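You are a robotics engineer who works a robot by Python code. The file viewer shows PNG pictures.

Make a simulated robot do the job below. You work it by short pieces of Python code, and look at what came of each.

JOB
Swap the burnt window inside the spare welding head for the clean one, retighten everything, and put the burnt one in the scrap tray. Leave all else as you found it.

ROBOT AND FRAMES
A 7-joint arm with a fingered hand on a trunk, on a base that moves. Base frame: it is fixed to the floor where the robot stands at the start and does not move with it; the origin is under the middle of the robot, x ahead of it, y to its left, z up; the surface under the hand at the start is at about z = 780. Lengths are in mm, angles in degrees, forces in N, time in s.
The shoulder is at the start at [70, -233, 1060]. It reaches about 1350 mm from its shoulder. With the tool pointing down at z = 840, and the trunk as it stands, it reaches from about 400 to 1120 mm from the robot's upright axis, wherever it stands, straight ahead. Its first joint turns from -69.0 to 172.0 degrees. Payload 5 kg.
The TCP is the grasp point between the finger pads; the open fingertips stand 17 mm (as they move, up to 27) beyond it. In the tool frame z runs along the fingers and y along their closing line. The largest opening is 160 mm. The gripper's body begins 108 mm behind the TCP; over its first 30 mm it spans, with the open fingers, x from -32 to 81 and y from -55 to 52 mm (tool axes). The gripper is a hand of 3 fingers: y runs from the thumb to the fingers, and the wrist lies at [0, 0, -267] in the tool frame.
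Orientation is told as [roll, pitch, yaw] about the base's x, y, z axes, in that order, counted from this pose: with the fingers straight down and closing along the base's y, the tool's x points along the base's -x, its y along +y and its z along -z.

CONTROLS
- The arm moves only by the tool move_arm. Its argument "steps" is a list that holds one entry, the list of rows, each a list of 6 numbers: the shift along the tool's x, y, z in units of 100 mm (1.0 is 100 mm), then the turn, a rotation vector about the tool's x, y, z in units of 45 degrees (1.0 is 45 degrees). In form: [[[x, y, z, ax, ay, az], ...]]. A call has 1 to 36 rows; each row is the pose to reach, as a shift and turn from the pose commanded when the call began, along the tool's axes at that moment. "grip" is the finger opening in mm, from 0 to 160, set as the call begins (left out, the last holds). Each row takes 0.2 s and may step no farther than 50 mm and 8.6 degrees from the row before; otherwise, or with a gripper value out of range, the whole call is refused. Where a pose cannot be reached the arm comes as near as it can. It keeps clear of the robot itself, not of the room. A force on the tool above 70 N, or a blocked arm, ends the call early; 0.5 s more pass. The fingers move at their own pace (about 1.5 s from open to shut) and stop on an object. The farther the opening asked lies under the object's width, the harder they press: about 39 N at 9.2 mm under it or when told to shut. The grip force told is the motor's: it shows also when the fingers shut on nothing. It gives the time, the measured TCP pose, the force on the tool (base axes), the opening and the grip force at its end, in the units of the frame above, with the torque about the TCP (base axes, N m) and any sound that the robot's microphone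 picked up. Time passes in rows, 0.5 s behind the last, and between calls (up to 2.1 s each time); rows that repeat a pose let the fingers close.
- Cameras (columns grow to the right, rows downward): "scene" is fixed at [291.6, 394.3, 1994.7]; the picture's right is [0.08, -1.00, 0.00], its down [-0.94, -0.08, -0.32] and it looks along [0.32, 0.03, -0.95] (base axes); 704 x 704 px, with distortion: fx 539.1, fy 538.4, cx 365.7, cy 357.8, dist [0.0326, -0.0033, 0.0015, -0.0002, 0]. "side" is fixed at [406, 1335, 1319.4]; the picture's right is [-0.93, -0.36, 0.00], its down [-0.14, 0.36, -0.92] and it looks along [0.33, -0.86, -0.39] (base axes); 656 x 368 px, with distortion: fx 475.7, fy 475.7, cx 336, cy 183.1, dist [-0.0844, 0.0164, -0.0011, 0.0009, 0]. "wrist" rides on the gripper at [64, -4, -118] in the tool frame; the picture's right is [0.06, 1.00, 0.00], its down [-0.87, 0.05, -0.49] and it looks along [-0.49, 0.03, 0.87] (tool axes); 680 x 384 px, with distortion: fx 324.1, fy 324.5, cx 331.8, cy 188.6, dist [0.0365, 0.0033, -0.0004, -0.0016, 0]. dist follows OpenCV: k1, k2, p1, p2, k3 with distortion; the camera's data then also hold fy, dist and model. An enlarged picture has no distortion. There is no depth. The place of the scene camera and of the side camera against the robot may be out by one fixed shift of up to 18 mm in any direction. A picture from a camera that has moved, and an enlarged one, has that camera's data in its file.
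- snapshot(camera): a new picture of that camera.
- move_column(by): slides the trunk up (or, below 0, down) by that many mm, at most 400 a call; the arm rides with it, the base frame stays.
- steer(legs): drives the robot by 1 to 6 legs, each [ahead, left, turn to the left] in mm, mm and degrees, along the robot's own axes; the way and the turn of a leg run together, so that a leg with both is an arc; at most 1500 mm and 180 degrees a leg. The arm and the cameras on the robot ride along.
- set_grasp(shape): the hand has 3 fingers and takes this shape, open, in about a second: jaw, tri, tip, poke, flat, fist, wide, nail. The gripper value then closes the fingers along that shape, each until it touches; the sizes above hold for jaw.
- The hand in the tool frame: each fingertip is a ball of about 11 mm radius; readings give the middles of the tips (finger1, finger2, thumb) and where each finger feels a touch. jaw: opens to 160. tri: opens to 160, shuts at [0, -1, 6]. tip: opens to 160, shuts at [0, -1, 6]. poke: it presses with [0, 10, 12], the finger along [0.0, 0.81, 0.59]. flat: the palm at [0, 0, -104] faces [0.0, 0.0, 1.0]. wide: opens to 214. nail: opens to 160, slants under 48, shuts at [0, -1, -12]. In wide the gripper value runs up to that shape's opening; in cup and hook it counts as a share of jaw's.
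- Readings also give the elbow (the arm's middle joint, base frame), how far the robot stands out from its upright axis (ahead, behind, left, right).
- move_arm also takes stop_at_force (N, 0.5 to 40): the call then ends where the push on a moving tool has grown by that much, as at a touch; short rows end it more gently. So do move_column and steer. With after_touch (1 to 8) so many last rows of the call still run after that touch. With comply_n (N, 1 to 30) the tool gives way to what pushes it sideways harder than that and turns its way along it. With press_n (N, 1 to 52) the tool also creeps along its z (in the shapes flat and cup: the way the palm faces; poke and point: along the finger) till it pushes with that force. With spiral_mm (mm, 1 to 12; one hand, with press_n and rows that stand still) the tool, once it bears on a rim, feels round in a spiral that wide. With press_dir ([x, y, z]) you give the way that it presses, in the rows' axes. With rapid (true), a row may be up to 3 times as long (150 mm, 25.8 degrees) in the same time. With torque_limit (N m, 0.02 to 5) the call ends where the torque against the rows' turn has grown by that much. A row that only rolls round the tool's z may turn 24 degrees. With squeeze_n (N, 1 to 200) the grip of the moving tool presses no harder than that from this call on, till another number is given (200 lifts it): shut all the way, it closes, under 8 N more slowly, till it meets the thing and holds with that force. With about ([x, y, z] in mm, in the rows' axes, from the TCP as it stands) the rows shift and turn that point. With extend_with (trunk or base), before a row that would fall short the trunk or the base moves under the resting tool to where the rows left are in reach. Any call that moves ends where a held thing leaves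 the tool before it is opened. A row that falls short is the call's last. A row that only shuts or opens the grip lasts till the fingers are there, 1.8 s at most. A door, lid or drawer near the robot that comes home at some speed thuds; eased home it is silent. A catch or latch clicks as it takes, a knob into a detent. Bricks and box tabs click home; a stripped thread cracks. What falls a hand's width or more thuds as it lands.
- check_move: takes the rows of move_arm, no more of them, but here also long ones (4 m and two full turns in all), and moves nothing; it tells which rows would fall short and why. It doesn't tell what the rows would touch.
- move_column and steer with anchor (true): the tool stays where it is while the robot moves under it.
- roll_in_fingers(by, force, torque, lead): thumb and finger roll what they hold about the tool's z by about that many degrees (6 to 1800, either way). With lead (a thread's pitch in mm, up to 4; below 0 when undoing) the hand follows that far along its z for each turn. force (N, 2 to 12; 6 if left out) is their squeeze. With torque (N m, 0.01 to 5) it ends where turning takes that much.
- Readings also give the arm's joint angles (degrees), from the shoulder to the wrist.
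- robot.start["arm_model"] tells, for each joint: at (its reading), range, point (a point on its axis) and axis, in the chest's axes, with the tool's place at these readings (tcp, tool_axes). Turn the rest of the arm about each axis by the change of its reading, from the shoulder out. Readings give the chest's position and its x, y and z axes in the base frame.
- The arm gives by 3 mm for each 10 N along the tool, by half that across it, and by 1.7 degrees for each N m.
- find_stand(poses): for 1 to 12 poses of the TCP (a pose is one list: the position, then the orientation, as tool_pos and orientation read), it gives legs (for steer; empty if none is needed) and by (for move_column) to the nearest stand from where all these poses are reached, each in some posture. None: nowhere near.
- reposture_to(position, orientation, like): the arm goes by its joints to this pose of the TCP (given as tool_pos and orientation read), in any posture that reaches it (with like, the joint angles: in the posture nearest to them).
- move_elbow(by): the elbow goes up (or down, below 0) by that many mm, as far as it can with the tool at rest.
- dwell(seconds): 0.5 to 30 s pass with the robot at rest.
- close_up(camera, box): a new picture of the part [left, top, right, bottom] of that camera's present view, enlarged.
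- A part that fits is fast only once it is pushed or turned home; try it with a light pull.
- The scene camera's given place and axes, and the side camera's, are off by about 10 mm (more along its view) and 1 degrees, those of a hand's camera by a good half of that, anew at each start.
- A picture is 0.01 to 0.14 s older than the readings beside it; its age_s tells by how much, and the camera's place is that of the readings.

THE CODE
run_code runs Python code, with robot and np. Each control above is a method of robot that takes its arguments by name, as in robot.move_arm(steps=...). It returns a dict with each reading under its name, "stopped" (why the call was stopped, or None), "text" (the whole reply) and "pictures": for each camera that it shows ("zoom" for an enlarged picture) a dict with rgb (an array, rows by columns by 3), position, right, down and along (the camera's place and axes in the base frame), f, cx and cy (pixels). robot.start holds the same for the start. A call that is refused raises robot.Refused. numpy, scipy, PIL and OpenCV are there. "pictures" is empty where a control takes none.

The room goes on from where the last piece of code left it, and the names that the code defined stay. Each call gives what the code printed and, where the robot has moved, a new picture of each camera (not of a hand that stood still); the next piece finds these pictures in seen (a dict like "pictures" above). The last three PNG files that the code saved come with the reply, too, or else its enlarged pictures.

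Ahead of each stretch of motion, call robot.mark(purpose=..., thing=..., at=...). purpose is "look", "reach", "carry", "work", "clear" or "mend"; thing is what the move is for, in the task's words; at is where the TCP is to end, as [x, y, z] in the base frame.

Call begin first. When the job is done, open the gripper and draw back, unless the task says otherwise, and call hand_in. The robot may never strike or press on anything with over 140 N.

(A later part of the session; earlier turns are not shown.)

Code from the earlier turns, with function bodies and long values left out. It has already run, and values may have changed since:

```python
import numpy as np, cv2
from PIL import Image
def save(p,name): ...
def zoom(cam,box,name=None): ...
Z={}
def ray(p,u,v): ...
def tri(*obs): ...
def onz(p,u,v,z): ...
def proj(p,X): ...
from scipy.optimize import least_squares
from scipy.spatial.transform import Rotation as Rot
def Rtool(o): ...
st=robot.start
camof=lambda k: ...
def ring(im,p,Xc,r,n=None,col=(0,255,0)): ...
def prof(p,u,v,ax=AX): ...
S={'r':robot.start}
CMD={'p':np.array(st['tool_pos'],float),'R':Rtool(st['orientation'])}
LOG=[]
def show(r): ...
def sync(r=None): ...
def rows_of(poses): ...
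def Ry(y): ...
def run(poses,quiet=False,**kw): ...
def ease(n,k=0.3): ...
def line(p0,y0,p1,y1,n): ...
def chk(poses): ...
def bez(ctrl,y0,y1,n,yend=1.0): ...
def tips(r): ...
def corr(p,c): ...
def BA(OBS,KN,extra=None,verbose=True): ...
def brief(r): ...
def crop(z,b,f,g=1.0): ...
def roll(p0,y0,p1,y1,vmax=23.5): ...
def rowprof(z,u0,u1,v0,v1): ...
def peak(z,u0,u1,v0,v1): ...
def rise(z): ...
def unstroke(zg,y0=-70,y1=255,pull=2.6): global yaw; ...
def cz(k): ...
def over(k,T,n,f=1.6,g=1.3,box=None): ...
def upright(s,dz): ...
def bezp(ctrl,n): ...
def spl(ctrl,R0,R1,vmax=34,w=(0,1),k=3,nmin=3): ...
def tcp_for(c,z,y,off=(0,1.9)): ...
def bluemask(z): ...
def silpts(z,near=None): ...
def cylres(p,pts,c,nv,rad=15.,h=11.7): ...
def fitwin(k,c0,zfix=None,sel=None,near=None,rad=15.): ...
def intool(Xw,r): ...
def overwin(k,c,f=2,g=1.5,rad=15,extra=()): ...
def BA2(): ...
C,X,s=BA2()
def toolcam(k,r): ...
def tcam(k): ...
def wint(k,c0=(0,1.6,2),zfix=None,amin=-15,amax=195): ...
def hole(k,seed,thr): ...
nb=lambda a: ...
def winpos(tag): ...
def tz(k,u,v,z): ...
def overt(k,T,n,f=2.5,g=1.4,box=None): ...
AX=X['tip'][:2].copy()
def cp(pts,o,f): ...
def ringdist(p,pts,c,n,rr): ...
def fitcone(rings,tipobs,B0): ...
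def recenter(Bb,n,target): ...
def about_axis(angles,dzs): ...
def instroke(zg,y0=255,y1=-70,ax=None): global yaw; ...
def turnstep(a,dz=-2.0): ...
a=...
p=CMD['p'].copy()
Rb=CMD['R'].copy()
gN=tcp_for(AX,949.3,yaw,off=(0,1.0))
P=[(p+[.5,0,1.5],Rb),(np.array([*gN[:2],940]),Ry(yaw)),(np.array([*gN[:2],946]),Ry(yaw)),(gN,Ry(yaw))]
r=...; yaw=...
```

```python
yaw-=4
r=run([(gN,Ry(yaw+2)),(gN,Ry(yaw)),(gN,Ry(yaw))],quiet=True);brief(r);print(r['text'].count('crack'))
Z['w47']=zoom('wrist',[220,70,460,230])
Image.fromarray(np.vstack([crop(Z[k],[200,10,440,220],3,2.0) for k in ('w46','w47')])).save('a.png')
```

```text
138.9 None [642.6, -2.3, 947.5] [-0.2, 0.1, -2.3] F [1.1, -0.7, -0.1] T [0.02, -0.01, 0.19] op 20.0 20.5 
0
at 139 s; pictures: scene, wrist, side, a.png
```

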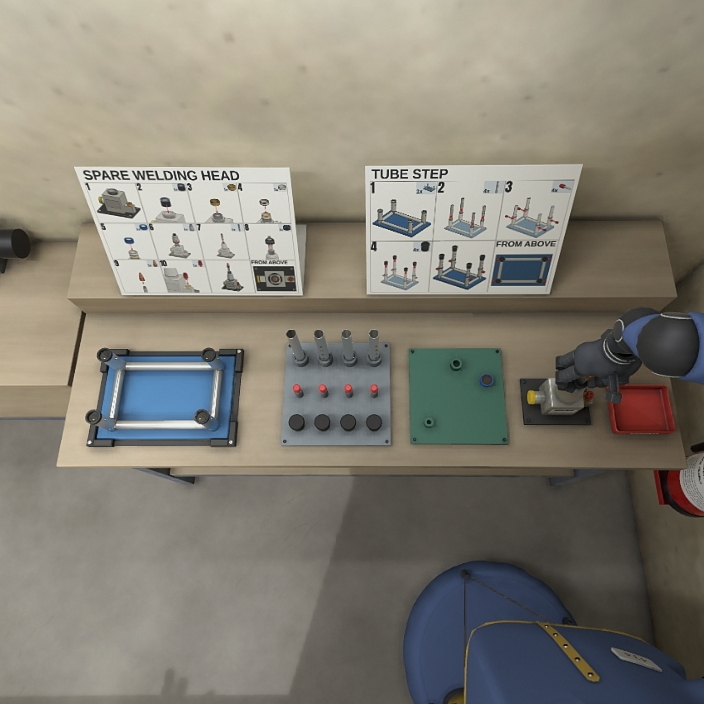

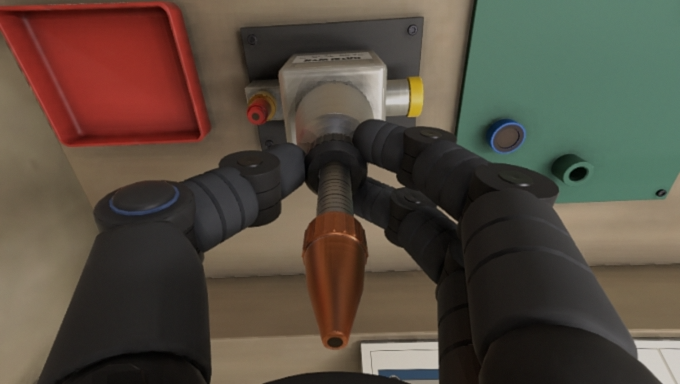

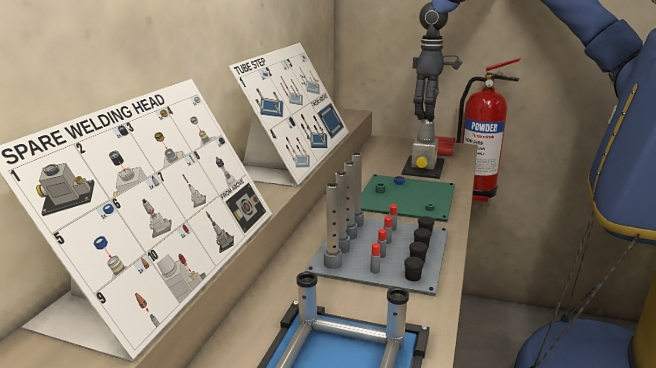

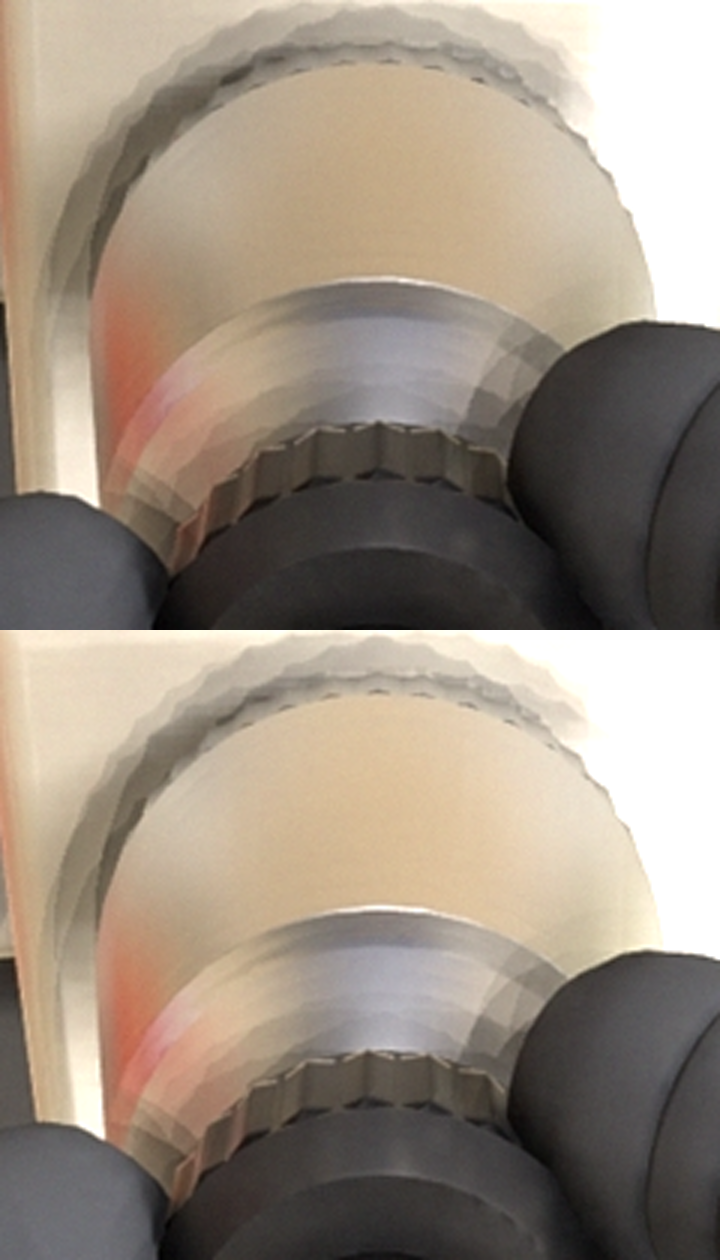

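```python
from scipy.ndimage import map_coordinates
def unwrap(k,c,zs,rr,a0=-50,a1=50):
    p=tcam(k);g=Z[k]['rgb'].astype(float).mean(2);A=np.arange(a0,a1,0.25);out=[]
    for z in zs:
        Q=np.c_[c[0]+rr*np.cos(np.radians(A)),c[1]+rr*np.sin(np.radians(A)),np.full(len(A),z)]-p['position']
        u=p['cx']+p['f']*(Q@p['right'])/(Q@p['along']);v=p['cy']+p['f']*(Q@p['down'])/(Q@p['along'])
        out.append(map_coordinates(g,[v,u],order=3))
    return A,np.array(out)
def edgefit(k,c0,z,rr):
    best=None
    for dx in np.arange(-3,3.01,.1):
        for dy in np.arange(-2,2.01,.1):
            A,o=unwrapfast(k,(c0[0]+dx,c0[1]+dy),z,rr)
            if best is None or o>best[0]: best=(o,c0[0]+dx,c0[1]+dy)
    return best
GR={}
def unwrapfast(k,c,z,rr):
    p=tcam(k)
    if k not in GR: GR[k]=cv2.GaussianBlur(Z[k]['rgb'].astype(np.float32).mean(2),(0,0),0.7)
    A=np.radians(np.arange(-100,101,2.));vals=[]
    for r_ in (rr-.2,rr+.2):
        Q=np.c_[c[0]+r_*np.cos(A),c[1]+r_*np.sin(A),np.full(len(A),z)]-p['position']
        u=p['cx']+p['f']*(Q@p['right'])/(Q@p['along']);v=p['cy']+p['f']*(Q@p['down'])/(Q@p['along'])
        vals.append(map_coordinates(GR[k],[v,u],order=1))
    return A,np.sqrt(np.abs(vals[0]-vals[1])).sum()
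ims=[]
for k in ('w45','w46','w47'):
    b=edgefit(k,(0,1.5),-5.0,11.8);c=b[1:];print(k,np.round(b,2))
    A,o=unwrap(k,c,np.arange(-3,11,.25),15.2);A,o2=unwrap(k,c,np.arange(66,86,.4),25.7)
    ims.append(np.vstack([o*2.5,o2*1.6,np.full((3,len(A)),255)]))
Image.fromarray(cv2.resize(np.clip(np.vstack(ims),0,255).astype(np.uint8),None,fx=3,fy=3)).save('a.png')
```

```text
w45 [185.47   1.4    0.4 ]
w46 [185.45   1.6    0.4 ]
w47 [199.41   1.8    0.7 ]
at 139 s; pictures: a.png
```

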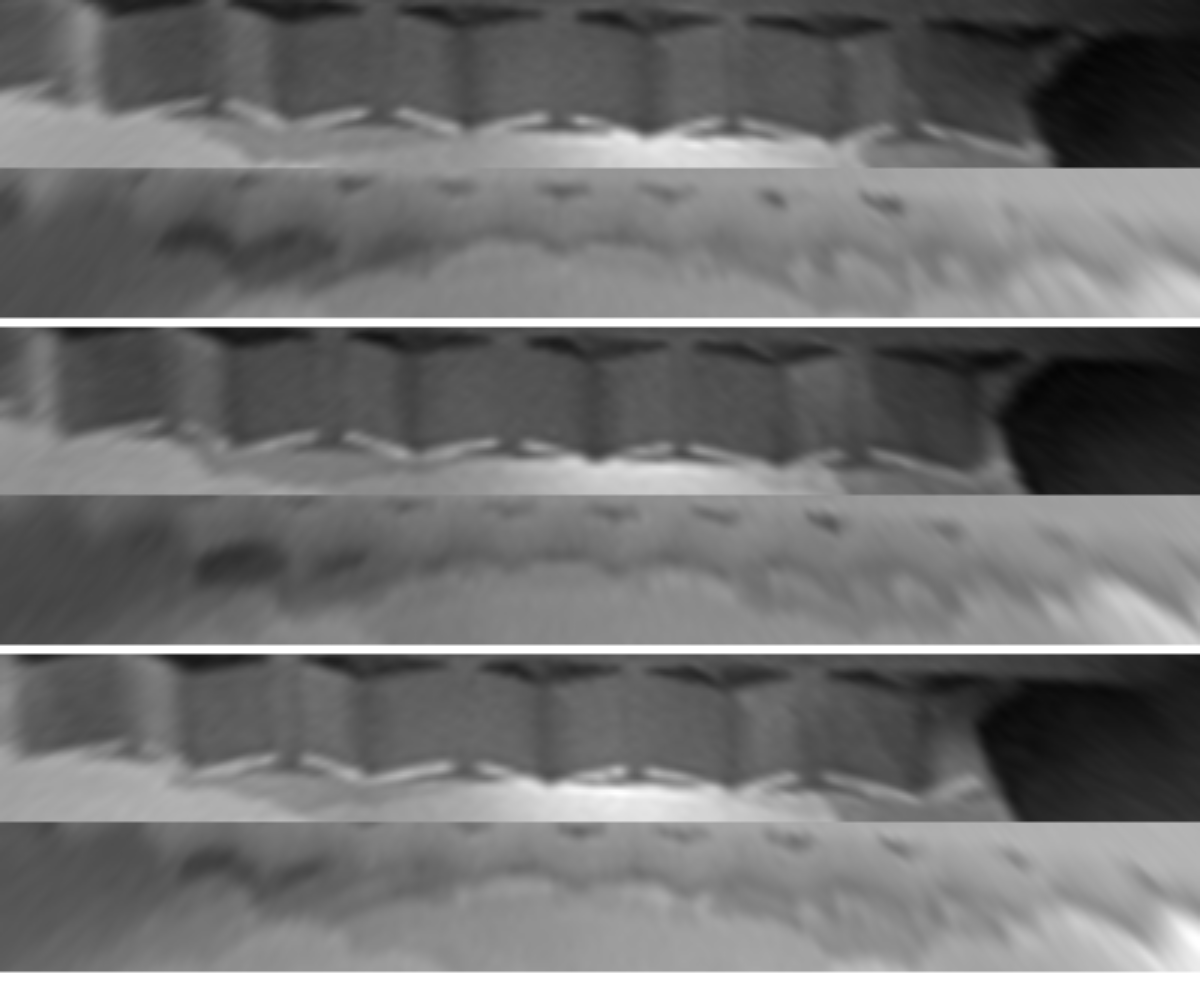

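```python
CMD['p']=CMD['p']+[0,0,-1.9];p=CMD['p'].copy()
gZ=tcp_for(AX,1008.8,yaw,off=(0,2.0))
robot.mark(purpose='reach',thing='nozzle of the spare welding head',at=list(gZ))
P=[(p+[0,0,.3],Ry(yaw))]+line(p,yaw,gZ,yaw,5)
brief(run(P,grip=32,quiet=True))
robot.mark(purpose='work',thing='nozzle of the spare welding head',at=list(gZ))
r=run([(gZ,Ry(yaw))]*4,grip=0,squeeze_n=16)
Z['w48']=zoom('wrist',[244,110,424,212],'b.png')
r=run([(gZ,Ry(yaw-d)) for d in (2,4,6,8,8)],torque_limit=0.12);
if not r['stopped']: yaw-=8
Z['w49']=zoom('wrist',[244,110,424,212],'c.png')
Image.fromarray(np.vstack([crop(Z[k],[220,80,460,300],3,1.5) for k in ('w48','w49')])).save('a.png')
```

```text
141.1 None [642.4, -2.0, 1011.7] [-0.1, 0.2, -2.7] F [0.0, -0.6, 0.5] T [0.0, 0.02, -0.02] op 32.5 0.2 
{'t': 143.2, 'stopped': None, 'tool_pos': [643.1, -2.9, 1010.5], 'orientation': [-0.2, 0.2, -2.8], 'force': [1.5, -1.3, 0.8], 'torque': [0.0, 0.0, 0.01], 'opening': 10.5, 'grasp_force': 11.6, 'fingertips': [[15.5, 14.2, 4.2], [-15.9, 10.8, 6.2], [-0.8, -18.5, 3.5]], 'joint angles': [137.4, 19.8, -113.2, 110.7, -69.2, 39.3, 91.8]}
   mean force: [0.26, -0.2, -0.11] | touch: [[9.1, 8.6, 4.5], [-8.0, 6.0, 5.9], [1.2, -8.9, 4.5]] | joints allow a turn about the tool's z of: [80.0, -270.0]
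{'t': 144.4, 'stopped': None, 'tool_pos': [642.7, -3.0, 1009.2], 'orientation': [-0.3, -0.2, -10.8], 'force': [4.9, -0.3, 0.4], 'torque': [0.06, -0.02, 0.06], 'opening': 10.4, 'grasp_force': 16.0, 'fingertips': [[15.2, 13.7, 5.1], [-15.0, 10.4, 6.3], [-0.8, -18.5, 3.5]], 'joint angles': [137.3, 19.9, -112.8, 111.0, -69.5, 38.8, 99.9]}
   touch: [[9.7, 8.1, 4.9], [-7.6, 6.8, 5.9], [1.0, -9.2, 3.8]] | joints allow a turn about the tool's z of: [70.0, -280.0]
at 144 s; pictures: scene, wrist, side, b.png, c.png, a.png
```

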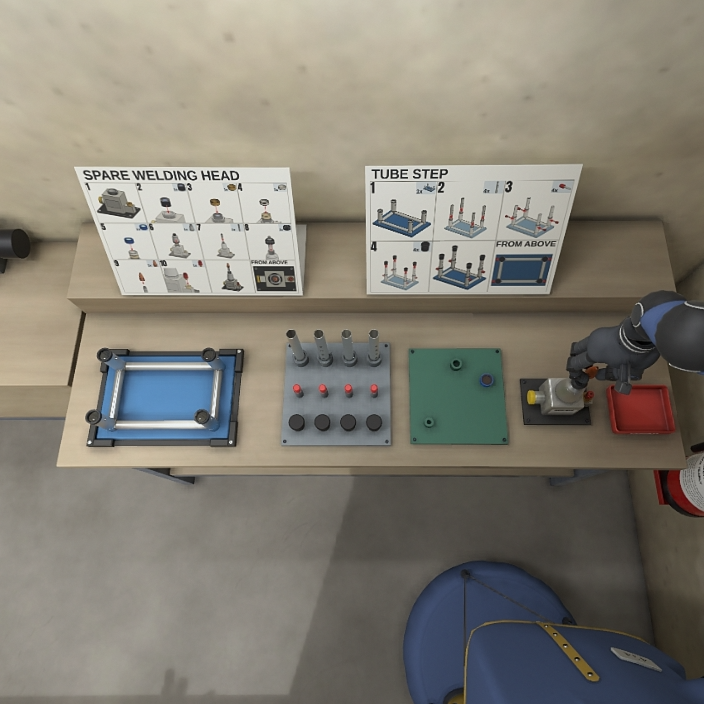

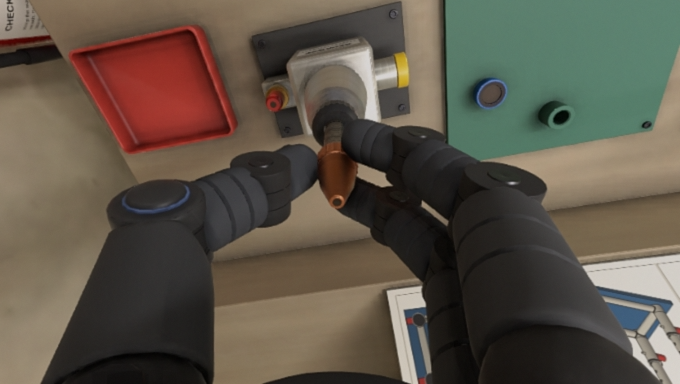

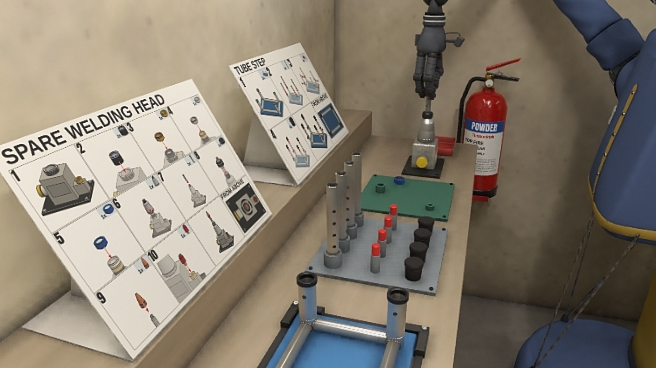

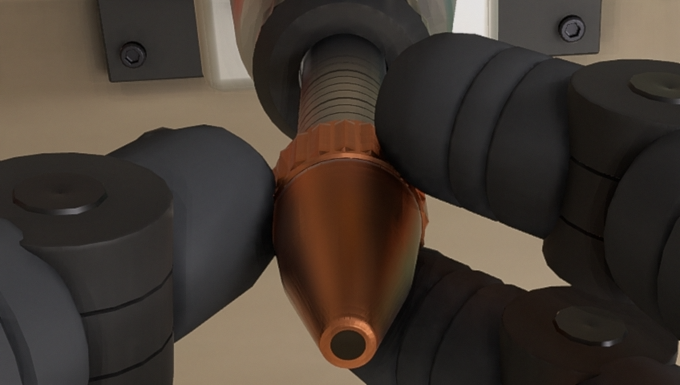

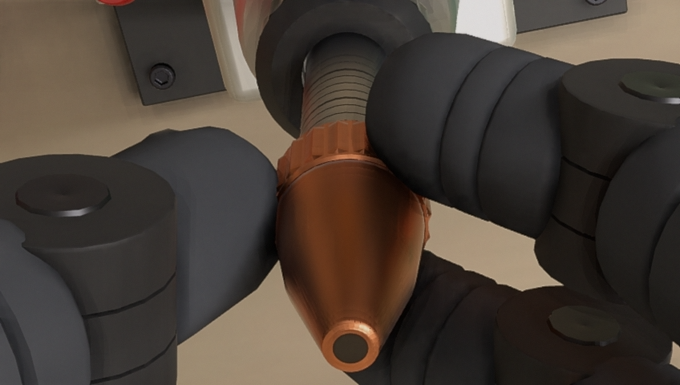

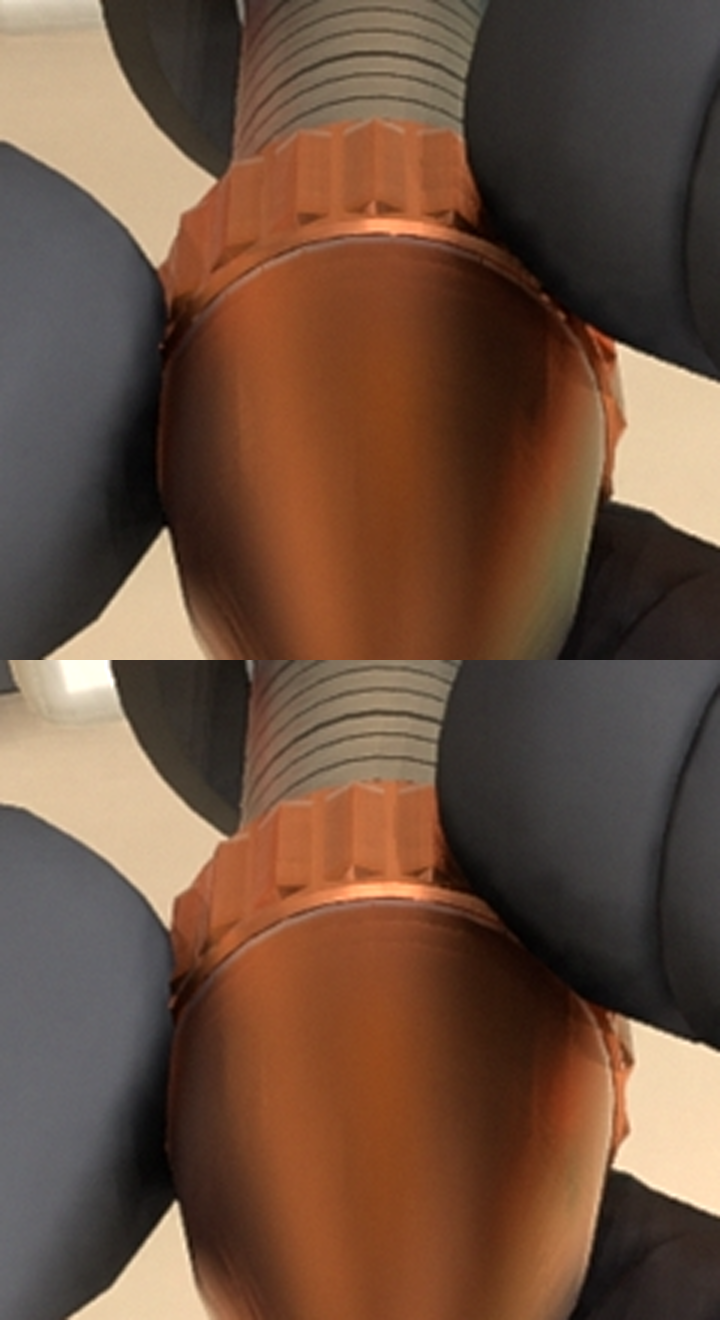

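```python
Z['c20']=zoom('scene',[500,180,704,704],'a.png')
Z['s50']=zoom('side',[300,0,656,368],'b.png')
Z['c21']=zoom('scene',[430,340,560,460])
sc=corr(st['pictures']['scene'],C[0]);sd_=corr(st['pictures']['side'],C[1])
for q in [(628,480),(640,560),(655,640)]: print('floor line',onz(sc,*q,0))
print('ext',tri((sc,690,487),(sd_,486,140)))
m=hole('c21',(305,218),nb);print('parked',onz(cz('c21'),*m[0],804.6))
print([(l['elbow'],l['stands out']) for l in LOG[-1:]], min(l['elbow'][1] for l in LOG),max(l['stands out'][3] for l in LOG))
```

```text
floor line [ 594.3 -498.     0. ]
floor line [ 327.9 -515.2    0. ]
floor line [  87.9 -539.5    0. ]
ext (array([ 478.9, -271.9,  803.6]), [7.8, 7.8])
c21 [308.94 240.24] [56.  61.3]
parked [677.5 157.8 804.6]
[([448.0, -389.3, 1444.4], [695.0, 280.0, 280.0, 481.0])] -403.9 492.0
at 144 s; pictures: a.png, b.png
```

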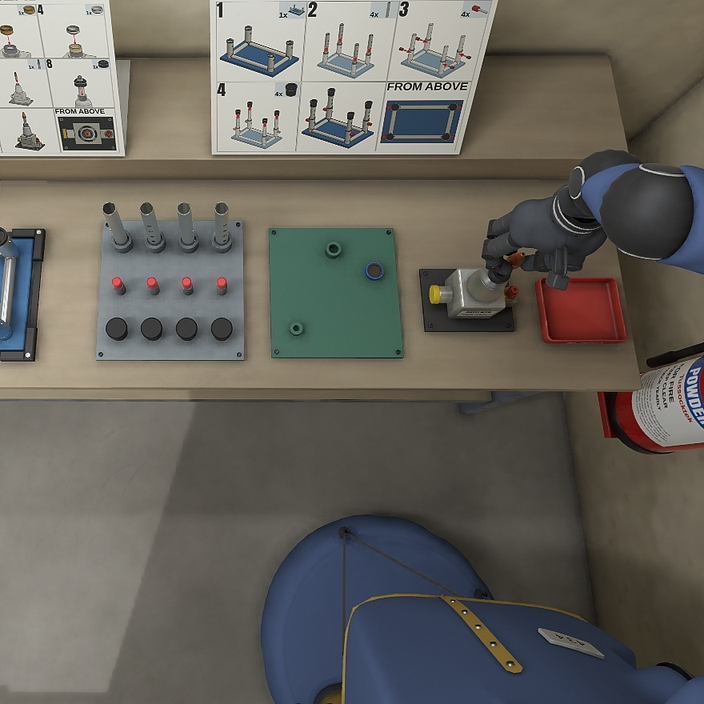

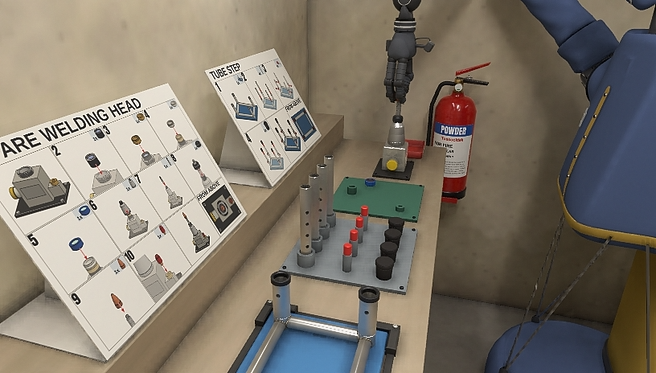

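```python
for q in [(567,410),(578,490),(590,575),(597,620)]: print('floor line',onz(cz('c20'),*q,0))
for q in [(440,297),(480,303),(520,310)]: print('side floor line',onz(cz('s50'),*q,0))
AM=robot.start['arm_model']
def fk(q,r=None):
    r=r or S['r'];Rm=np.eye(3);t=np.zeros(3);pts=[];axs=[]
    for a0,qi,pt,ax_ in zip(AM['at'],q,AM['point'],AM['axis']):
        pt=Rm@np.array(pt)+t;ax_=Rm@(np.array(ax_)/np.linalg.norm(ax_));pts.append(pt);axs.append(ax_)
        Rj=Rot.from_rotvec(ax_*np.radians(qi-a0)).as_matrix();Rm=Rj@Rm;t=Rj@(t-pt)+pt
    Cx=np.array(r['chest axes']).T;c0=np.array(r['chest position'])
    return Cx@(Rm@np.array(AM['tcp'])+t)+c0,Cx@Rm@np.array(AM['tool_axes']).T,np.array(pts)@Cx.T+c0,np.array(axs)@Cx.T
last=None
for l in LOG:
    if last is None or np.linalg.norm(np.array(l['elbow'])-last)>12:
        pp,RR,pts,_=fk(l['joint angles'],l)
        print(l['t'],l['tool_pos'],l['orientation'][2],'elbow',l['elbow'],'out',l['stands out'][3],l['joint angles'],(pp-l['tool_pos']).round(0));last=np.array(l['elbow'])
```

```text
floor line [ 582.6 -506.4    0. ]
floor line [ 381.4 -518.8    0. ]
floor line [ 182.1 -531.9    0. ]
floor line [  82.3 -540.     0. ]
side floor line [ 476.4 -495.9    0. ]
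side floor line [ 304.1 -516.4    0. ]
side floor line [ 138.4 -528.8    0. ]
3.1 [641.6, -0.6, 990.1] -76.3 elbow [464.5, -397.5, 1427.4] out 486.0 [134.2, 20.6, -110.8, 111.8, -70.7, 36.4, 166.1] [-5.  1.  2.]
6.8 [641.8, -1.4, 934.5] -72.0 elbow [485.6, -398.9, 1400.3] out 486.0 [130.6, 20.4, -112.3, 113.9, -68.3, 31.6, 164.0] [-3.  2.  4.]
12.5 [642.8, -1.0, 939.3] -15.0 elbow [468.7, -386.4, 1429.8] out 475.0 [134.7, 19.0, -117.4, 114.2, -62.4, 33.6, 108.3] [-4.  2.  4.]
15.5 [643.4, -1.9, 940.1] -120.4 elbow [372.6, -287.6, 1530.7] out 382.0 [150.2, 8.0, -139.3, 116.1, -33.4, 39.4, -138.0] [-5.  1.  2.]
19.4 [640.4, -0.3, 949.6] -70.2 elbow [490.6, -402.1, 1398.4] out 489.0 [130.1, 21.0, -109.7, 113.4, -71.1, 32.0, 161.4] [-3.  2.  4.]
24.9 [641.0, -2.4, 950.8] -104.8 elbow [373.0, -297.2, 1530.1] out 392.0 [150.2, 9.1, -137.9, 115.6, -35.4, 40.7, -154.5] [-4.  2.  5.]
28.8 [643.0, -2.1, 950.1] -70.1 elbow [492.2, -403.2, 1391.3] out 492.0 [129.5, 21.3, -109.1, 113.1, -71.9, 31.9, 161.0] [-3.  1.  3.]
34.3 [642.8, -0.8, 953.8] -104.6 elbow [374.1, -301.8, 1526.5] out 396.0 [149.8, 9.7, -136.9, 115.5, -36.8, 40.5, -155.0] [-6.  2.  4.]
38.2 [643.0, -0.9, 953.4] -70.1 elbow [487.1, -403.9, 1395.0] out 490.0 [129.9, 21.1, -109.1, 113.0, -71.9, 32.4, 160.9] [-6.  2.  4.]
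43.8 [642.9, -0.9, 956.9] -104.9 elbow [376.8, -305.4, 1525.9] out 399.0 [149.6, 10.1, -136.2, 115.3, -37.9, 40.7, -155.3] [-6.  2.  4.]
47.3 [640.6, 2.3, 1027.8] -105.1 elbow [361.3, -314.4, 1533.9] out 407.0 [151.1, 11.4, -129.6, 111.7, -49.7, 45.8, -160.2] [-5.  3.  2.]
50.5 [569.9, 157.1, 880.0] -105.1 elbow [451.3, -190.8, 1474.8] out 314.0 [139.3, -1.1, -120.7, 114.3, -45.2, 33.1, -140.6] [-4.  1.  3.]
56.2 [642.0, 0.5, 947.6] 170.0 elbow [453.4, -375.7, 1449.1] out 467.0 [137.5, 18.0, -120.0, 114.2, -59.3, 35.5, -76.0] [-5.  2.  5.]
57.7 [642.6, 2.4, 925.7] 170.1 elbow [463.1, -372.6, 1441.3] out 466.0 [135.9, 17.8, -120.2, 115.0, -58.7, 33.4, -75.3] [-6.  2.  5.]
62.3 [678.5, 158.8, 813.9] 170.1 elbow [544.6, -213.2, 1364.1] out 319.0 [124.5, 1.4, -120.0, 101.8, -54.9, 28.1, -70.1] [-4.  4.  2.]
66.8 [662.8, 252.0, 826.0] 170.0 elbow [538.2, -137.5, 1360.0] out 311.0 [124.3, -6.6, -116.8, 95.1, -56.3, 30.9, -67.1] [-4.  2.  1.]
67.9 [663.7, 253.3, 807.4] 170.0 elbow [543.1, -130.8, 1349.8] out 311.0 [123.0, -7.0, -117.3, 95.0, -55.8, 29.6, -66.9] [-4.  3.  2.]
73.2 [642.4, 4.5, 935.9] 170.0 elbow [462.4, -372.6, 1438.4] out 465.0 [135.7, 17.9, -119.0, 114.4, -60.2, 33.6, -75.7] [-3.  2.  3.]
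81.4 [569.2, 155.0, 871.4] -108.3 elbow [471.0, -214.1, 1456.4] out 319.0 [136.3, 1.4, -119.4, 115.0, -46.0, 31.3, -138.2] [-4.  1.  2.]
86.4 [640.7, 0.5, 1017.5] -108.3 elbow [376.2, -343.3, 1519.2] out 434.0 [148.5, 14.3, -127.8, 112.0, -50.6, 44.9, -157.4] [-4.  1.  4.]
89.4 [639.5, 1.1, 963.7] -108.2 elbow [405.4, -335.9, 1500.9] out 428.0 [145.2, 13.5, -128.0, 115.1, -49.8, 38.2, -154.7] [-4.  1.  3.]
95.1 [644.4, -0.6, 951.3] 146.8 elbow [461.4, -369.4, 1441.3] out 460.0 [136.3, 17.4, -118.5, 112.4, -63.0, 37.0, -54.9] [-4.  2.  4.]
98.4 [640.9, -1.0, 950.8] -70.5 elbow [481.1, -403.3, 1405.7] out 490.0 [131.2, 21.1, -110.3, 114.9, -69.9, 30.5, 163.1] [-6.  3.  3.]
103.1 [642.6, -1.9, 952.1] -104.9 elbow [369.9, -292.5, 1533.2] out 387.0 [150.5, 8.7, -138.6, 115.6, -34.5, 40.7, -154.2] [-5.  2.  1.]
108.8 [643.0, -0.2, 949.5] -69.9 elbow [487.0, -399.2, 1398.3] out 487.0 [130.3, 20.7, -110.2, 113.1, -70.9, 32.4, 161.1] [-5.  3.  3.]
113.7 [641.8, -1.3, 949.1] -105.1 elbow [373.9, -295.1, 1528.8] out 389.0 [150.1, 8.9, -138.0, 115.6, -35.4, 40.3, -154.1] [-4.  2.  4.]
119.2 [642.5, -1.7, 948.4] -70.5 elbow [488.7, -403.3, 1392.1] out 492.0 [129.8, 21.2, -109.4, 113.5, -71.4, 31.6, 161.7] [-3.  2.  5.]
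122.8 [641.8, -1.9, 936.0] 129.9 elbow [425.6, -348.4, 1481.4] out 441.0 [142.0, 14.9, -127.6, 115.3, -49.9, 36.4, -33.4] [-3.  1.  3.]
128.8 [641.0, -1.2, 938.0] 27.0 elbow [467.9, -387.6, 1426.2] out 479.0 [134.6, 19.4, -117.3, 114.6, -62.1, 33.7, 66.5] [-4.  1.  2.]
132.3 [638.2, -1.1, 938.1] 5.8 elbow [475.2, -392.4, 1417.7] out 484.0 [133.1, 20.0, -115.4, 114.6, -64.1, 32.9, 87.3] [-4.  2.  3.]
141.1 [642.4, -2.0, 1011.7] -2.7 elbow [446.3, -391.5, 1447.3] out 481.0 [137.4, 19.8, -113.2, 110.7, -69.1, 39.3, 91.7] [-4.  2.  3.]
at 144 s; pictures: none, as the robot has not moved
```

```python
RNG=np.array(AM['range'])
def ik(p,R,q0,j1,r=None):
    def res(x):
        q=np.r_[j1,x];pp,RR,_,_=fk(q,r);return np.r_[pp-p+[4,-2,-3],np.degrees(Rot.from_matrix(RR@R.T).as_rotvec())*5]
    s=least_squares(res,np.array(q0[1:],float));q=np.r_[j1,s.x];pts=fk(q,r)[2]
    return q,pts[3],s.cost,pts
for nm,p_,yy in (('head',[642,-1,950],255),('tray',[635,-170,802],255),('tray',[635,-170,870],255),('tray',[635,-186,802],170)):
    print(nm,p_,yy);q=[140,15,-125,115,-50,35,94-yy]
    for j1 in (125,135,145,150,155,160,165,170):
        q,el,c,pts=ik(np.array(p_,float),Ry(yy),q,j1);ok=((q>=RNG[:,0])&(q<=RNG[:,1])).all()
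        print('  ',q.round(0),el.round(0),round(c,2),ok)
Z['c22']=zoom('scene',[590,360,700,460],'a.png')
Z['w50']=zoom('wrist',[50,10,270,165],'b.png')
```

```text
head [642, -1, 950] 255
   [ 125.   22. -103.  113.  -78.   30. -165.] [ 512. -413. 1360.] 0.0 True
   [ 135.   19. -117.  114.  -64.   35. -162.] [ 465. -387. 1432.] 0.0 True
   [ 145.   14. -130.  115.  -46.   39. -158.] [ 407. -337. 1500.] 0.0 True
   [ 150.    9. -138.  116.  -35.   41. -154.] [ 374. -298. 1531.] 0.0 True
   [ 155.    3. -146.  116.  -22.   42. -150.] [ 336. -243. 1557.] 0.0 True
   [ 160.   -6. -157.  116.   -4.   43. -144.] [ 293. -162. 1573.] 0.0 False
   [ 165.  -27. -178.  116.   34.   40. -131.] [ 236.   25. 1533.] 5.91 False
   [ 170.  -32. -178.  119.   37.   37. -130.] [ 190.   63. 1524.] 558.05 False
tray [635, -170, 802] 255
   [ 125.   36. -123.  123.  -66.   17. -172.] [ 469. -538. 1315.] 0.0 True
   [ 135.   29. -138.  124.  -51.   20. -169.] [ 446. -485. 1397.] 0.0 True
   [ 145.   15. -156.  125.  -28.   23. -165.] [ 412. -366. 1488.] 0.0 False
   [ 150.   -3. -174.  125.    0.   25. -158.] [ 383. -196. 1528.] 0.0 False
   [ 155.  -12. -180.  129.   10.   23. -155.] [ 337. -119. 1543.] 643.57 False
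   [ 160.  -15. -180.  132.   12.   21. -154.] [ 291.  -86. 1557.] 2628.84 False
   [ 165.  -21. -180.  135.   16.   20. -151.] [ 242.  -33. 1558.] 5717.71 False
   [ 170.  -30. -180.  137.   22.   19. -147.] [ 191.   51. 1531.] 9523.34 False
tray [635, -170, 870] 255
   [ 125.   38. -113.  122.  -75.   22. -174.] [ 457. -556. 1313.] 0.0 False
   [ 135.   34. -128.  123.  -62.   25. -172.] [ 428. -522. 1386.] 0.0 False
   [ 145.   25. -143.  124.  -45.   28. -169.] [ 391. -454. 1467.] 0.0 True
   [ 150.   18. -153.  124.  -33.   30. -166.] [ 369. -393. 1511.] 0.0 False
   [ 155.    6. -166.  125.  -13.   32. -161.] [ 340. -281. 1553.] 0.0 False
   [ 160.  -10. -180.  127.   10.   30. -156.] [ 295. -133. 1567.] 272.68 False
   [ 165.  -13. -180.  130.   12.   28. -155.] [ 248. -107. 1580.] 1775.01 False
   [ 170.  -17. -180.  134.   15.   26. -153.] [ 201.  -67. 1583.] 4427.72 False
tray [635, -186, 802] 170
   [ 125.   38. -123.  124.  -67.   17.  -89.] [ 461. -553. 1310.] 0.0 True
   [ 135.   31. -138.  124.  -52.   20.  -86.] [ 440. -501. 1391.] 0.0 True
   [ 145.   17. -157.  125.  -29.   23.  -82.] [ 409. -385. 1484.] 0.0 False
   [ 150.   -2. -176.  125.   -0.   24.  -75.] [ 383. -207. 1528.] 0.0 False
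   [ 155.   -9. -180.  129.    8.   23.  -73.] [ 339. -146. 1548.] 691.18 False
   [ 160.  -12. -180.  132.    9.   21.  -71.] [ 294. -119. 1565.] 2766.37 False
   [ 165.  -16. -180.  135.   12.   20.  -69.] [ 246.  -75. 1572.] 6015.83 False
   [ 170.  -25. -180.  138.   18.   19.  -65.] [ 196.    5. 1555.] 10107.8 False
at 144 s; pictures: a.png, b.png
```

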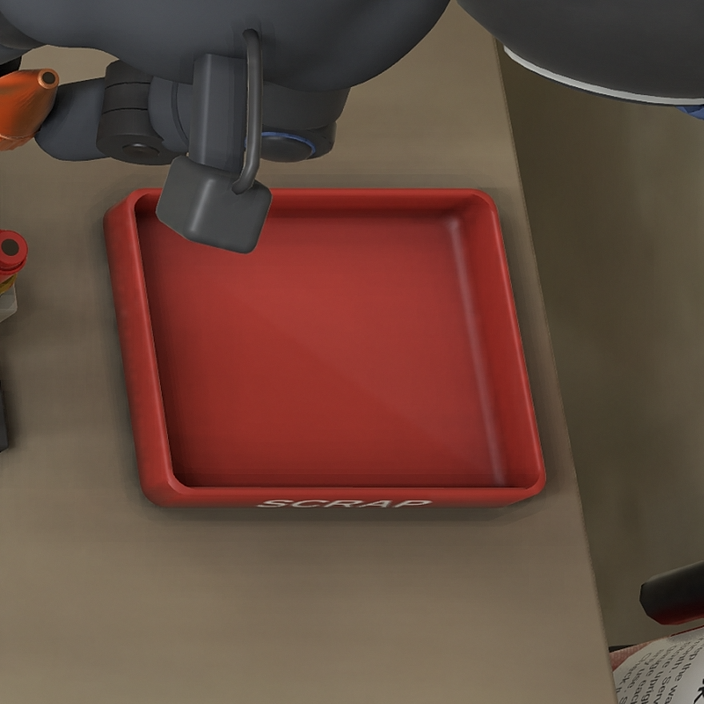

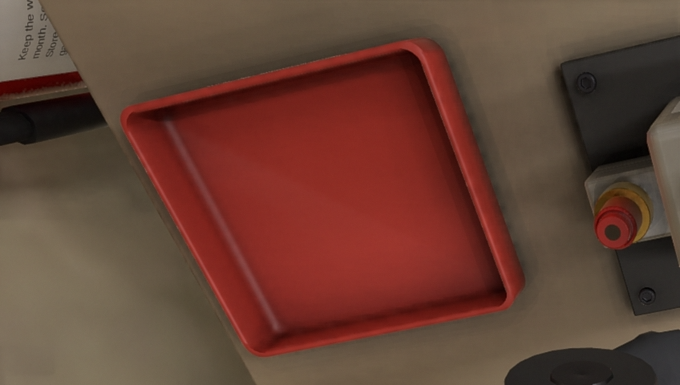

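```python
def ik3(p,R,q0,j3,r):
    def res(x):
        q=np.r_[x[:2],j3,x[2:]];pp,RR,_,_=fk(q,r);return np.r_[pp-p+[4,-2,-3],np.degrees(Rot.from_matrix(RR@R.T).as_rotvec())*5]
    s=least_squares(res,np.r_[q0[:2],q0[3:]]);q=np.r_[s.x[:2],j3,s.x[2:]];return q,fk(q,r)[2],s.cost
wall=lambda x:-506+(x-580)*0.068
for dx,dy in ((0,200),(0,300),(-100,200),(-100,280),(-150,250),(-150,320)):
    r=dict(S['r']);r['chest position']=np.array(r['chest position'])+[dx,dy,0];out=[]
    for p_ in ([635,-175,802],[610,-150,870],[678,158,807]):
        for j3 in (-105,-117,-128):
            q,pts,c=ik3(np.array(p_,float),Ry(-10),np.array([130,20,-117,110,-60,30,100.]),j3,r)
            out.append((j3,int(pts[3][1]-90-wall(pts[3][0])),int(q[0]),int(q[4]),int(q[6])))
    print(dx,dy);print('  tray',out[:3]);print('  over',out[3:6]);print('  park',out[6:])
for a,b in (((134,190),(513,303)),((497,190),(252,354)),((546,492),(121,110)),((172,492),(420,42))):
    print('rim',tri((cz('c22'),*a),(cz('w50'),*b)))
```

```text
0 200
  tray [(-105, -73, 112, -88, 68), (-117, -64, 121, -82, 69), (-128, -51, 128, -75, 69)]
  over [(-105, -63, 119, -90, 72), (-117, -54, 128, -84, 73), (-128, -39, 136, -77, 73)]
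  park [(-105, 170, 111, -77, 95), (-117, 195, 120, -65, 98), (-128, 234, 128, -53, 101)]
0 300
  tray [(-105, -5, 112, -91, 55), (-117, -1, 121, -87, 56), (-128, 6, 129, -81, 56)]
  over [(-105, -1, 119, -95, 59), (-117, 4, 129, -90, 59), (-128, 13, 137, -85, 60)]
  park [(-105, 185, 111, -80, 88), (-117, 205, 120, -70, 90), (-128, 237, 127, -60, 92)]
-100 200
  tray [(-105, -29, 109, -87, 60), (-117, -18, 117, -80, 61), (-128, -2, 124, -73, 63)]
  over [(-105, -21, 115, -90, 64), (-117, -10, 124, -83, 65), (-128, 7, 131, -75, 66)]
  park [(-105, 205, 108, -80, 83), (-117, 227, 116, -69, 86), (-128, 261, 123, -57, 90)]
-100 280
  tray [(-105, 22, 109, -89, 51), (-117, 30, 117, -83, 52), (-128, 42, 124, -77, 53)]
  over [(-105, 26, 115, -93, 55), (-117, 35, 124, -87, 55), (-128, 48, 131, -80, 56)]
  park [(-105, 221, 108, -81, 78), (-117, 241, 116, -71, 81), (-128, 271, 123, -61, 84)]
-150 250
  tray [(-105, 28, 108, -88, 50), (-117, 37, 115, -81, 52), (-128, 52, 122, -74, 54)]
  over [(-105, 32, 114, -92, 54), (-117, 42, 122, -85, 55), (-128, 59, 128, -77, 57)]
  park [(-105, 240, 107, -82, 74), (-117, 259, 114, -72, 77), (-128, 288, 121, -61, 81)]
-150 320
  tray [(-105, 77, 108, -90, 43), (-117, 85, 115, -83, 44), (-128, 97, 122, -77, 46)]
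  over [(-105, 79, 114, -94, 46), (-117, 87, 121, -87, 47), (-128, 100, 128, -81, 48)]
  park [(-105, 258, 107, -83, 70), (-117, 276, 114, -74, 72), (-128, 303, 121, -64, 76)]
rim (array([ 678.8, -113.4,  823.9]), [0.7, 0.7])
rim (array([ 696.9, -251.8,  797. ]), [0.9, 0.9])
rim (array([ 588., -254.,  803.]), [0.8, 0.8])
rim (array([ 579.1, -128.2,  802. ]), [0.4, 0.4])
at 144 s; pictures: none, as the robot has not moved
```

```python
mid=RNG.mean(1);half=(RNG[:,1]-RNG[:,0])/2
def family(p,R,r,q0):
    out=[];q=np.array(q0,float)
    for j3 in np.arange(-100,-147,-3.):
        q,pts,c=ik3(p,R,q,j3,r)
        if c<0.01: out.append((q.copy(),pts))
    return out
samples=[l for l in LOG if l['t'] in (12.5,56.2,62.3,67.9,73.2,86.4,89.4,95.1,132.3,141.1,81.4)]
for l in samples:
    F=family(np.array(l['tool_pos']),Rtool(l['orientation']),l,l['joint angles'])
    print(l['t'],l['joint angles'][2],[F[np.argmin([(np.abs((q-mid)/half)**pw).sum() for q,_ in F])][0][2] for pw in (2,4,6,8,12)])
def moved(dx,dy,th):
    r=dict(S['r']);Rz=Rot.from_euler('z',th,degrees=True).as_matrix()
    r['chest position']=Rz@np.array(r['chest position'])+[dx,dy,0];r['chest axes']=(Rz@np.array(r['chest axes']).T).T;return r
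for dx,dy,th in ((-100,280,0),(-150,320,0),(0,300,-20),(-60,320,-15),(-100,300,-15),(-100,350,-20),(0,400,-30),(-120,330,-10)):
    r=moved(dx,dy,th);s=''
    for p_ in ([635,-180,802],[620,-170,870],[678,158,807]):
        F=family(np.array(p_,float),Ry(-10),r,[125,20,-100,100,-70,30,80.])
        ok=[(q,pts) for q,pts in F if ((q>=RNG[:,0])&(q<=RNG[:,1])).all()]
        if not ok: s+=' none';continue
        q,pts=ok[np.argmin([(np.abs((q-mid)/half)**6).sum() for q,_ in ok])]
        gaps=[pts_[3][1]-90-wall(pts_[3][0]) for _,pts_ in ok]
        s+=f' | gap {pts[3][1]-90-wall(pts[3][0]):.0f} (min {min(gaps):.0f}) q {q.round(0)[[0,1,2,4]]}'
    print(dx,dy,th,s)
```

```text
12.5 -117.4 [np.float64(-100.0), np.float64(-115.0), np.float64(-115.0), np.float64(-118.0), np.float64(-115.0)]
56.2 -120.0 [np.float64(-106.0), np.float64(-115.0), np.float64(-118.0), np.float64(-118.0), np.float64(-115.0)]
62.3 -120.0 [np.float64(-112.0), np.float64(-115.0), np.float64(-115.0), np.float64(-115.0), np.float64(-115.0)]
67.9 -117.3 [np.float64(-112.0), np.float64(-115.0), np.float64(-115.0), np.float64(-112.0), np.float64(-112.0)]
73.2 -119.0 [np.float64(-106.0), np.float64(-115.0), np.float64(-115.0), np.float64(-115.0), np.float64(-115.0)]
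81.4 -119.4 [np.float64(-109.0), np.float64(-112.0), np.float64(-112.0), np.float64(-112.0), np.float64(-112.0)]
86.4 -127.8 [np.float64(-112.0), np.float64(-121.0), np.float64(-121.0), np.float64(-121.0), np.float64(-121.0)]
89.4 -128.0 [np.float64(-109.0), np.float64(-118.0), np.float64(-118.0), np.float64(-121.0), np.float64(-121.0)]
95.1 -118.5 [np.float64(-106.0), np.float64(-118.0), np.float64(-118.0), np.float64(-118.0), np.float64(-118.0)]
132.3 -115.4 [np.float64(-100.0), np.float64(-115.0), np.float64(-115.0), np.float64(-115.0), np.float64(-115.0)]
141.1 -113.2 [np.float64(-100.0), np.float64(-115.0), np.float64(-118.0), np.float64(-118.0), np.float64(-118.0)]
-100 280 0  | gap 48 (min 29) q [ 128.   54. -133.  -74.] | gap 59 (min 40) q [ 136.   52. -136.  -76.] | gap 259 (min 219) q [ 121.   26. -124.  -65.]
-150 320 0  | gap 103 (min 85) q [ 125.   51. -133.  -75.] | gap 113 (min 98) q [ 133.   50. -136.  -77.] | gap 300 (min 260) q [ 121.   26. -127.  -65.]
0 300 -20  | gap 68 (min 29) q [ 123.   36. -127.  -67.] | gap 80 (min 41) q [ 129.   36. -127.  -69.] | gap 271 (min 219) q [ 122.    8. -118.  -60.]
-60 320 -15  | gap 92 (min 62) q [ 121.   39. -127.  -71.] | gap 108 (min 77) q [ 129.   38. -130.  -71.] | gap 291 (min 240) q [ 121.   13. -121.  -62.]
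-100 300 -15  | gap 102 (min 70) q [ 120.   34. -127.  -69.] | gap 118 (min 80) q [ 127.   33. -130.  -70.] | gap 305 (min 257) q [ 119.    9. -121.  -63.]
-100 350 -20  | gap 154 (min 122) q [ 118.   30. -127.  -69.] | gap 170 (min 131) q [ 125.   29. -130.  -69.] | gap 337 (min 288) q [ 119.    6. -121.  -63.]
0 400 -30  | gap 176 (min 134) q [ 120.   27. -127.  -66.] | gap 188 (min 146) q [ 125.   27. -127.  -68.] | gap 333 (min 278) q [ 121.    5. -118.  -60.]
-120 330 -10  | gap 121 (min 93) q [ 121.   41. -130.  -71.] | gap 134 (min 105) q [ 129.   39. -133.  -72.] | gap 314 (min 268) q [ 120.   16. -124.  -63.]
at 144 s; pictures: none, as the robot has not moved
```

```python
p=CMD['p'].copy()
robot.mark(purpose='clear',thing='spare welding head',at=[642,-2,1069])
P=[(p+[0,0,.3],CMD['R'])]+line(p,yaw,[642.4,-2,1069],yaw,5)
r=run(P,grip=38);print(r['stands out'],r['elbow'])
Z['s51']=zoom('side',[370,78,480,140]);Z['s52']=zoom('side',[370,120,480,182])
assert r['tool_pos'][2]>1063 and not r['stopped']
robot.mark(purpose='reach',thing='burnt window',at=[561,161,1069])
r=robot.steer(legs=[[-102,320,-15]]);S['r']=r;LOG.append(r);sync(r);show(r);print(r['robot x, y, heading'],r['elbow'])
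Image.fromarray(np.hstack([crop(Z[k],[270,10,410,373],3,1.2) for k in ('s1','s51')])).save('a.png')
Z['w51']=zoom('wrist',[170,0,510,192],'b.png')
```

```text
{'t': 147.8, 'stopped': None, 'tool_pos': [643.2, -0.9, 1070.7], 'orientation': [-0.3, -0.1, -10.7], 'force': [0.9, -0.4, 0.4], 'torque': [-0.03, -0.01, -0.03], 'opening': 38.4, 'grasp_force': 0.1, 'fingertips': [[14.6, 28.3, 7.1], [-15.3, 29.9, 5.8], [0.8, -31.8, 4.4]], 'joint angles': [143.2, 18.3, -115.2, 107.3, -69.2, 45.6, 96.8]}
   joints allow a turn about the tool's z of: [70.0, -280.0]
[698.0, 280.0, 280.0, 467.0] [408.8, -377.1, 1486.4]
{'t': 150.4, 'stopped': None, 'tool_pos': [560.4, 163.7, 1072.0], 'orientation': [-0.2, -0.3, -25.7], 'force': [1.2, -0.8, -0.3], 'torque': [0.0, -0.02, -0.02], 'opening': 38.4, 'grasp_force': 0.0, 'fingertips': [[14.6, 28.3, 7.1], [-15.3, 29.9, 5.8], [0.8, -31.8, 4.4]], 'joint angles': [143.3, 18.3, -115.1, 107.4, -69.3, 45.6, 96.8]}
[-62.6, 331.1, -15.0] [237.2, -139.1, 1485.9]
at 150 s; pictures: scene, wrist, side, a.png, b.png
```

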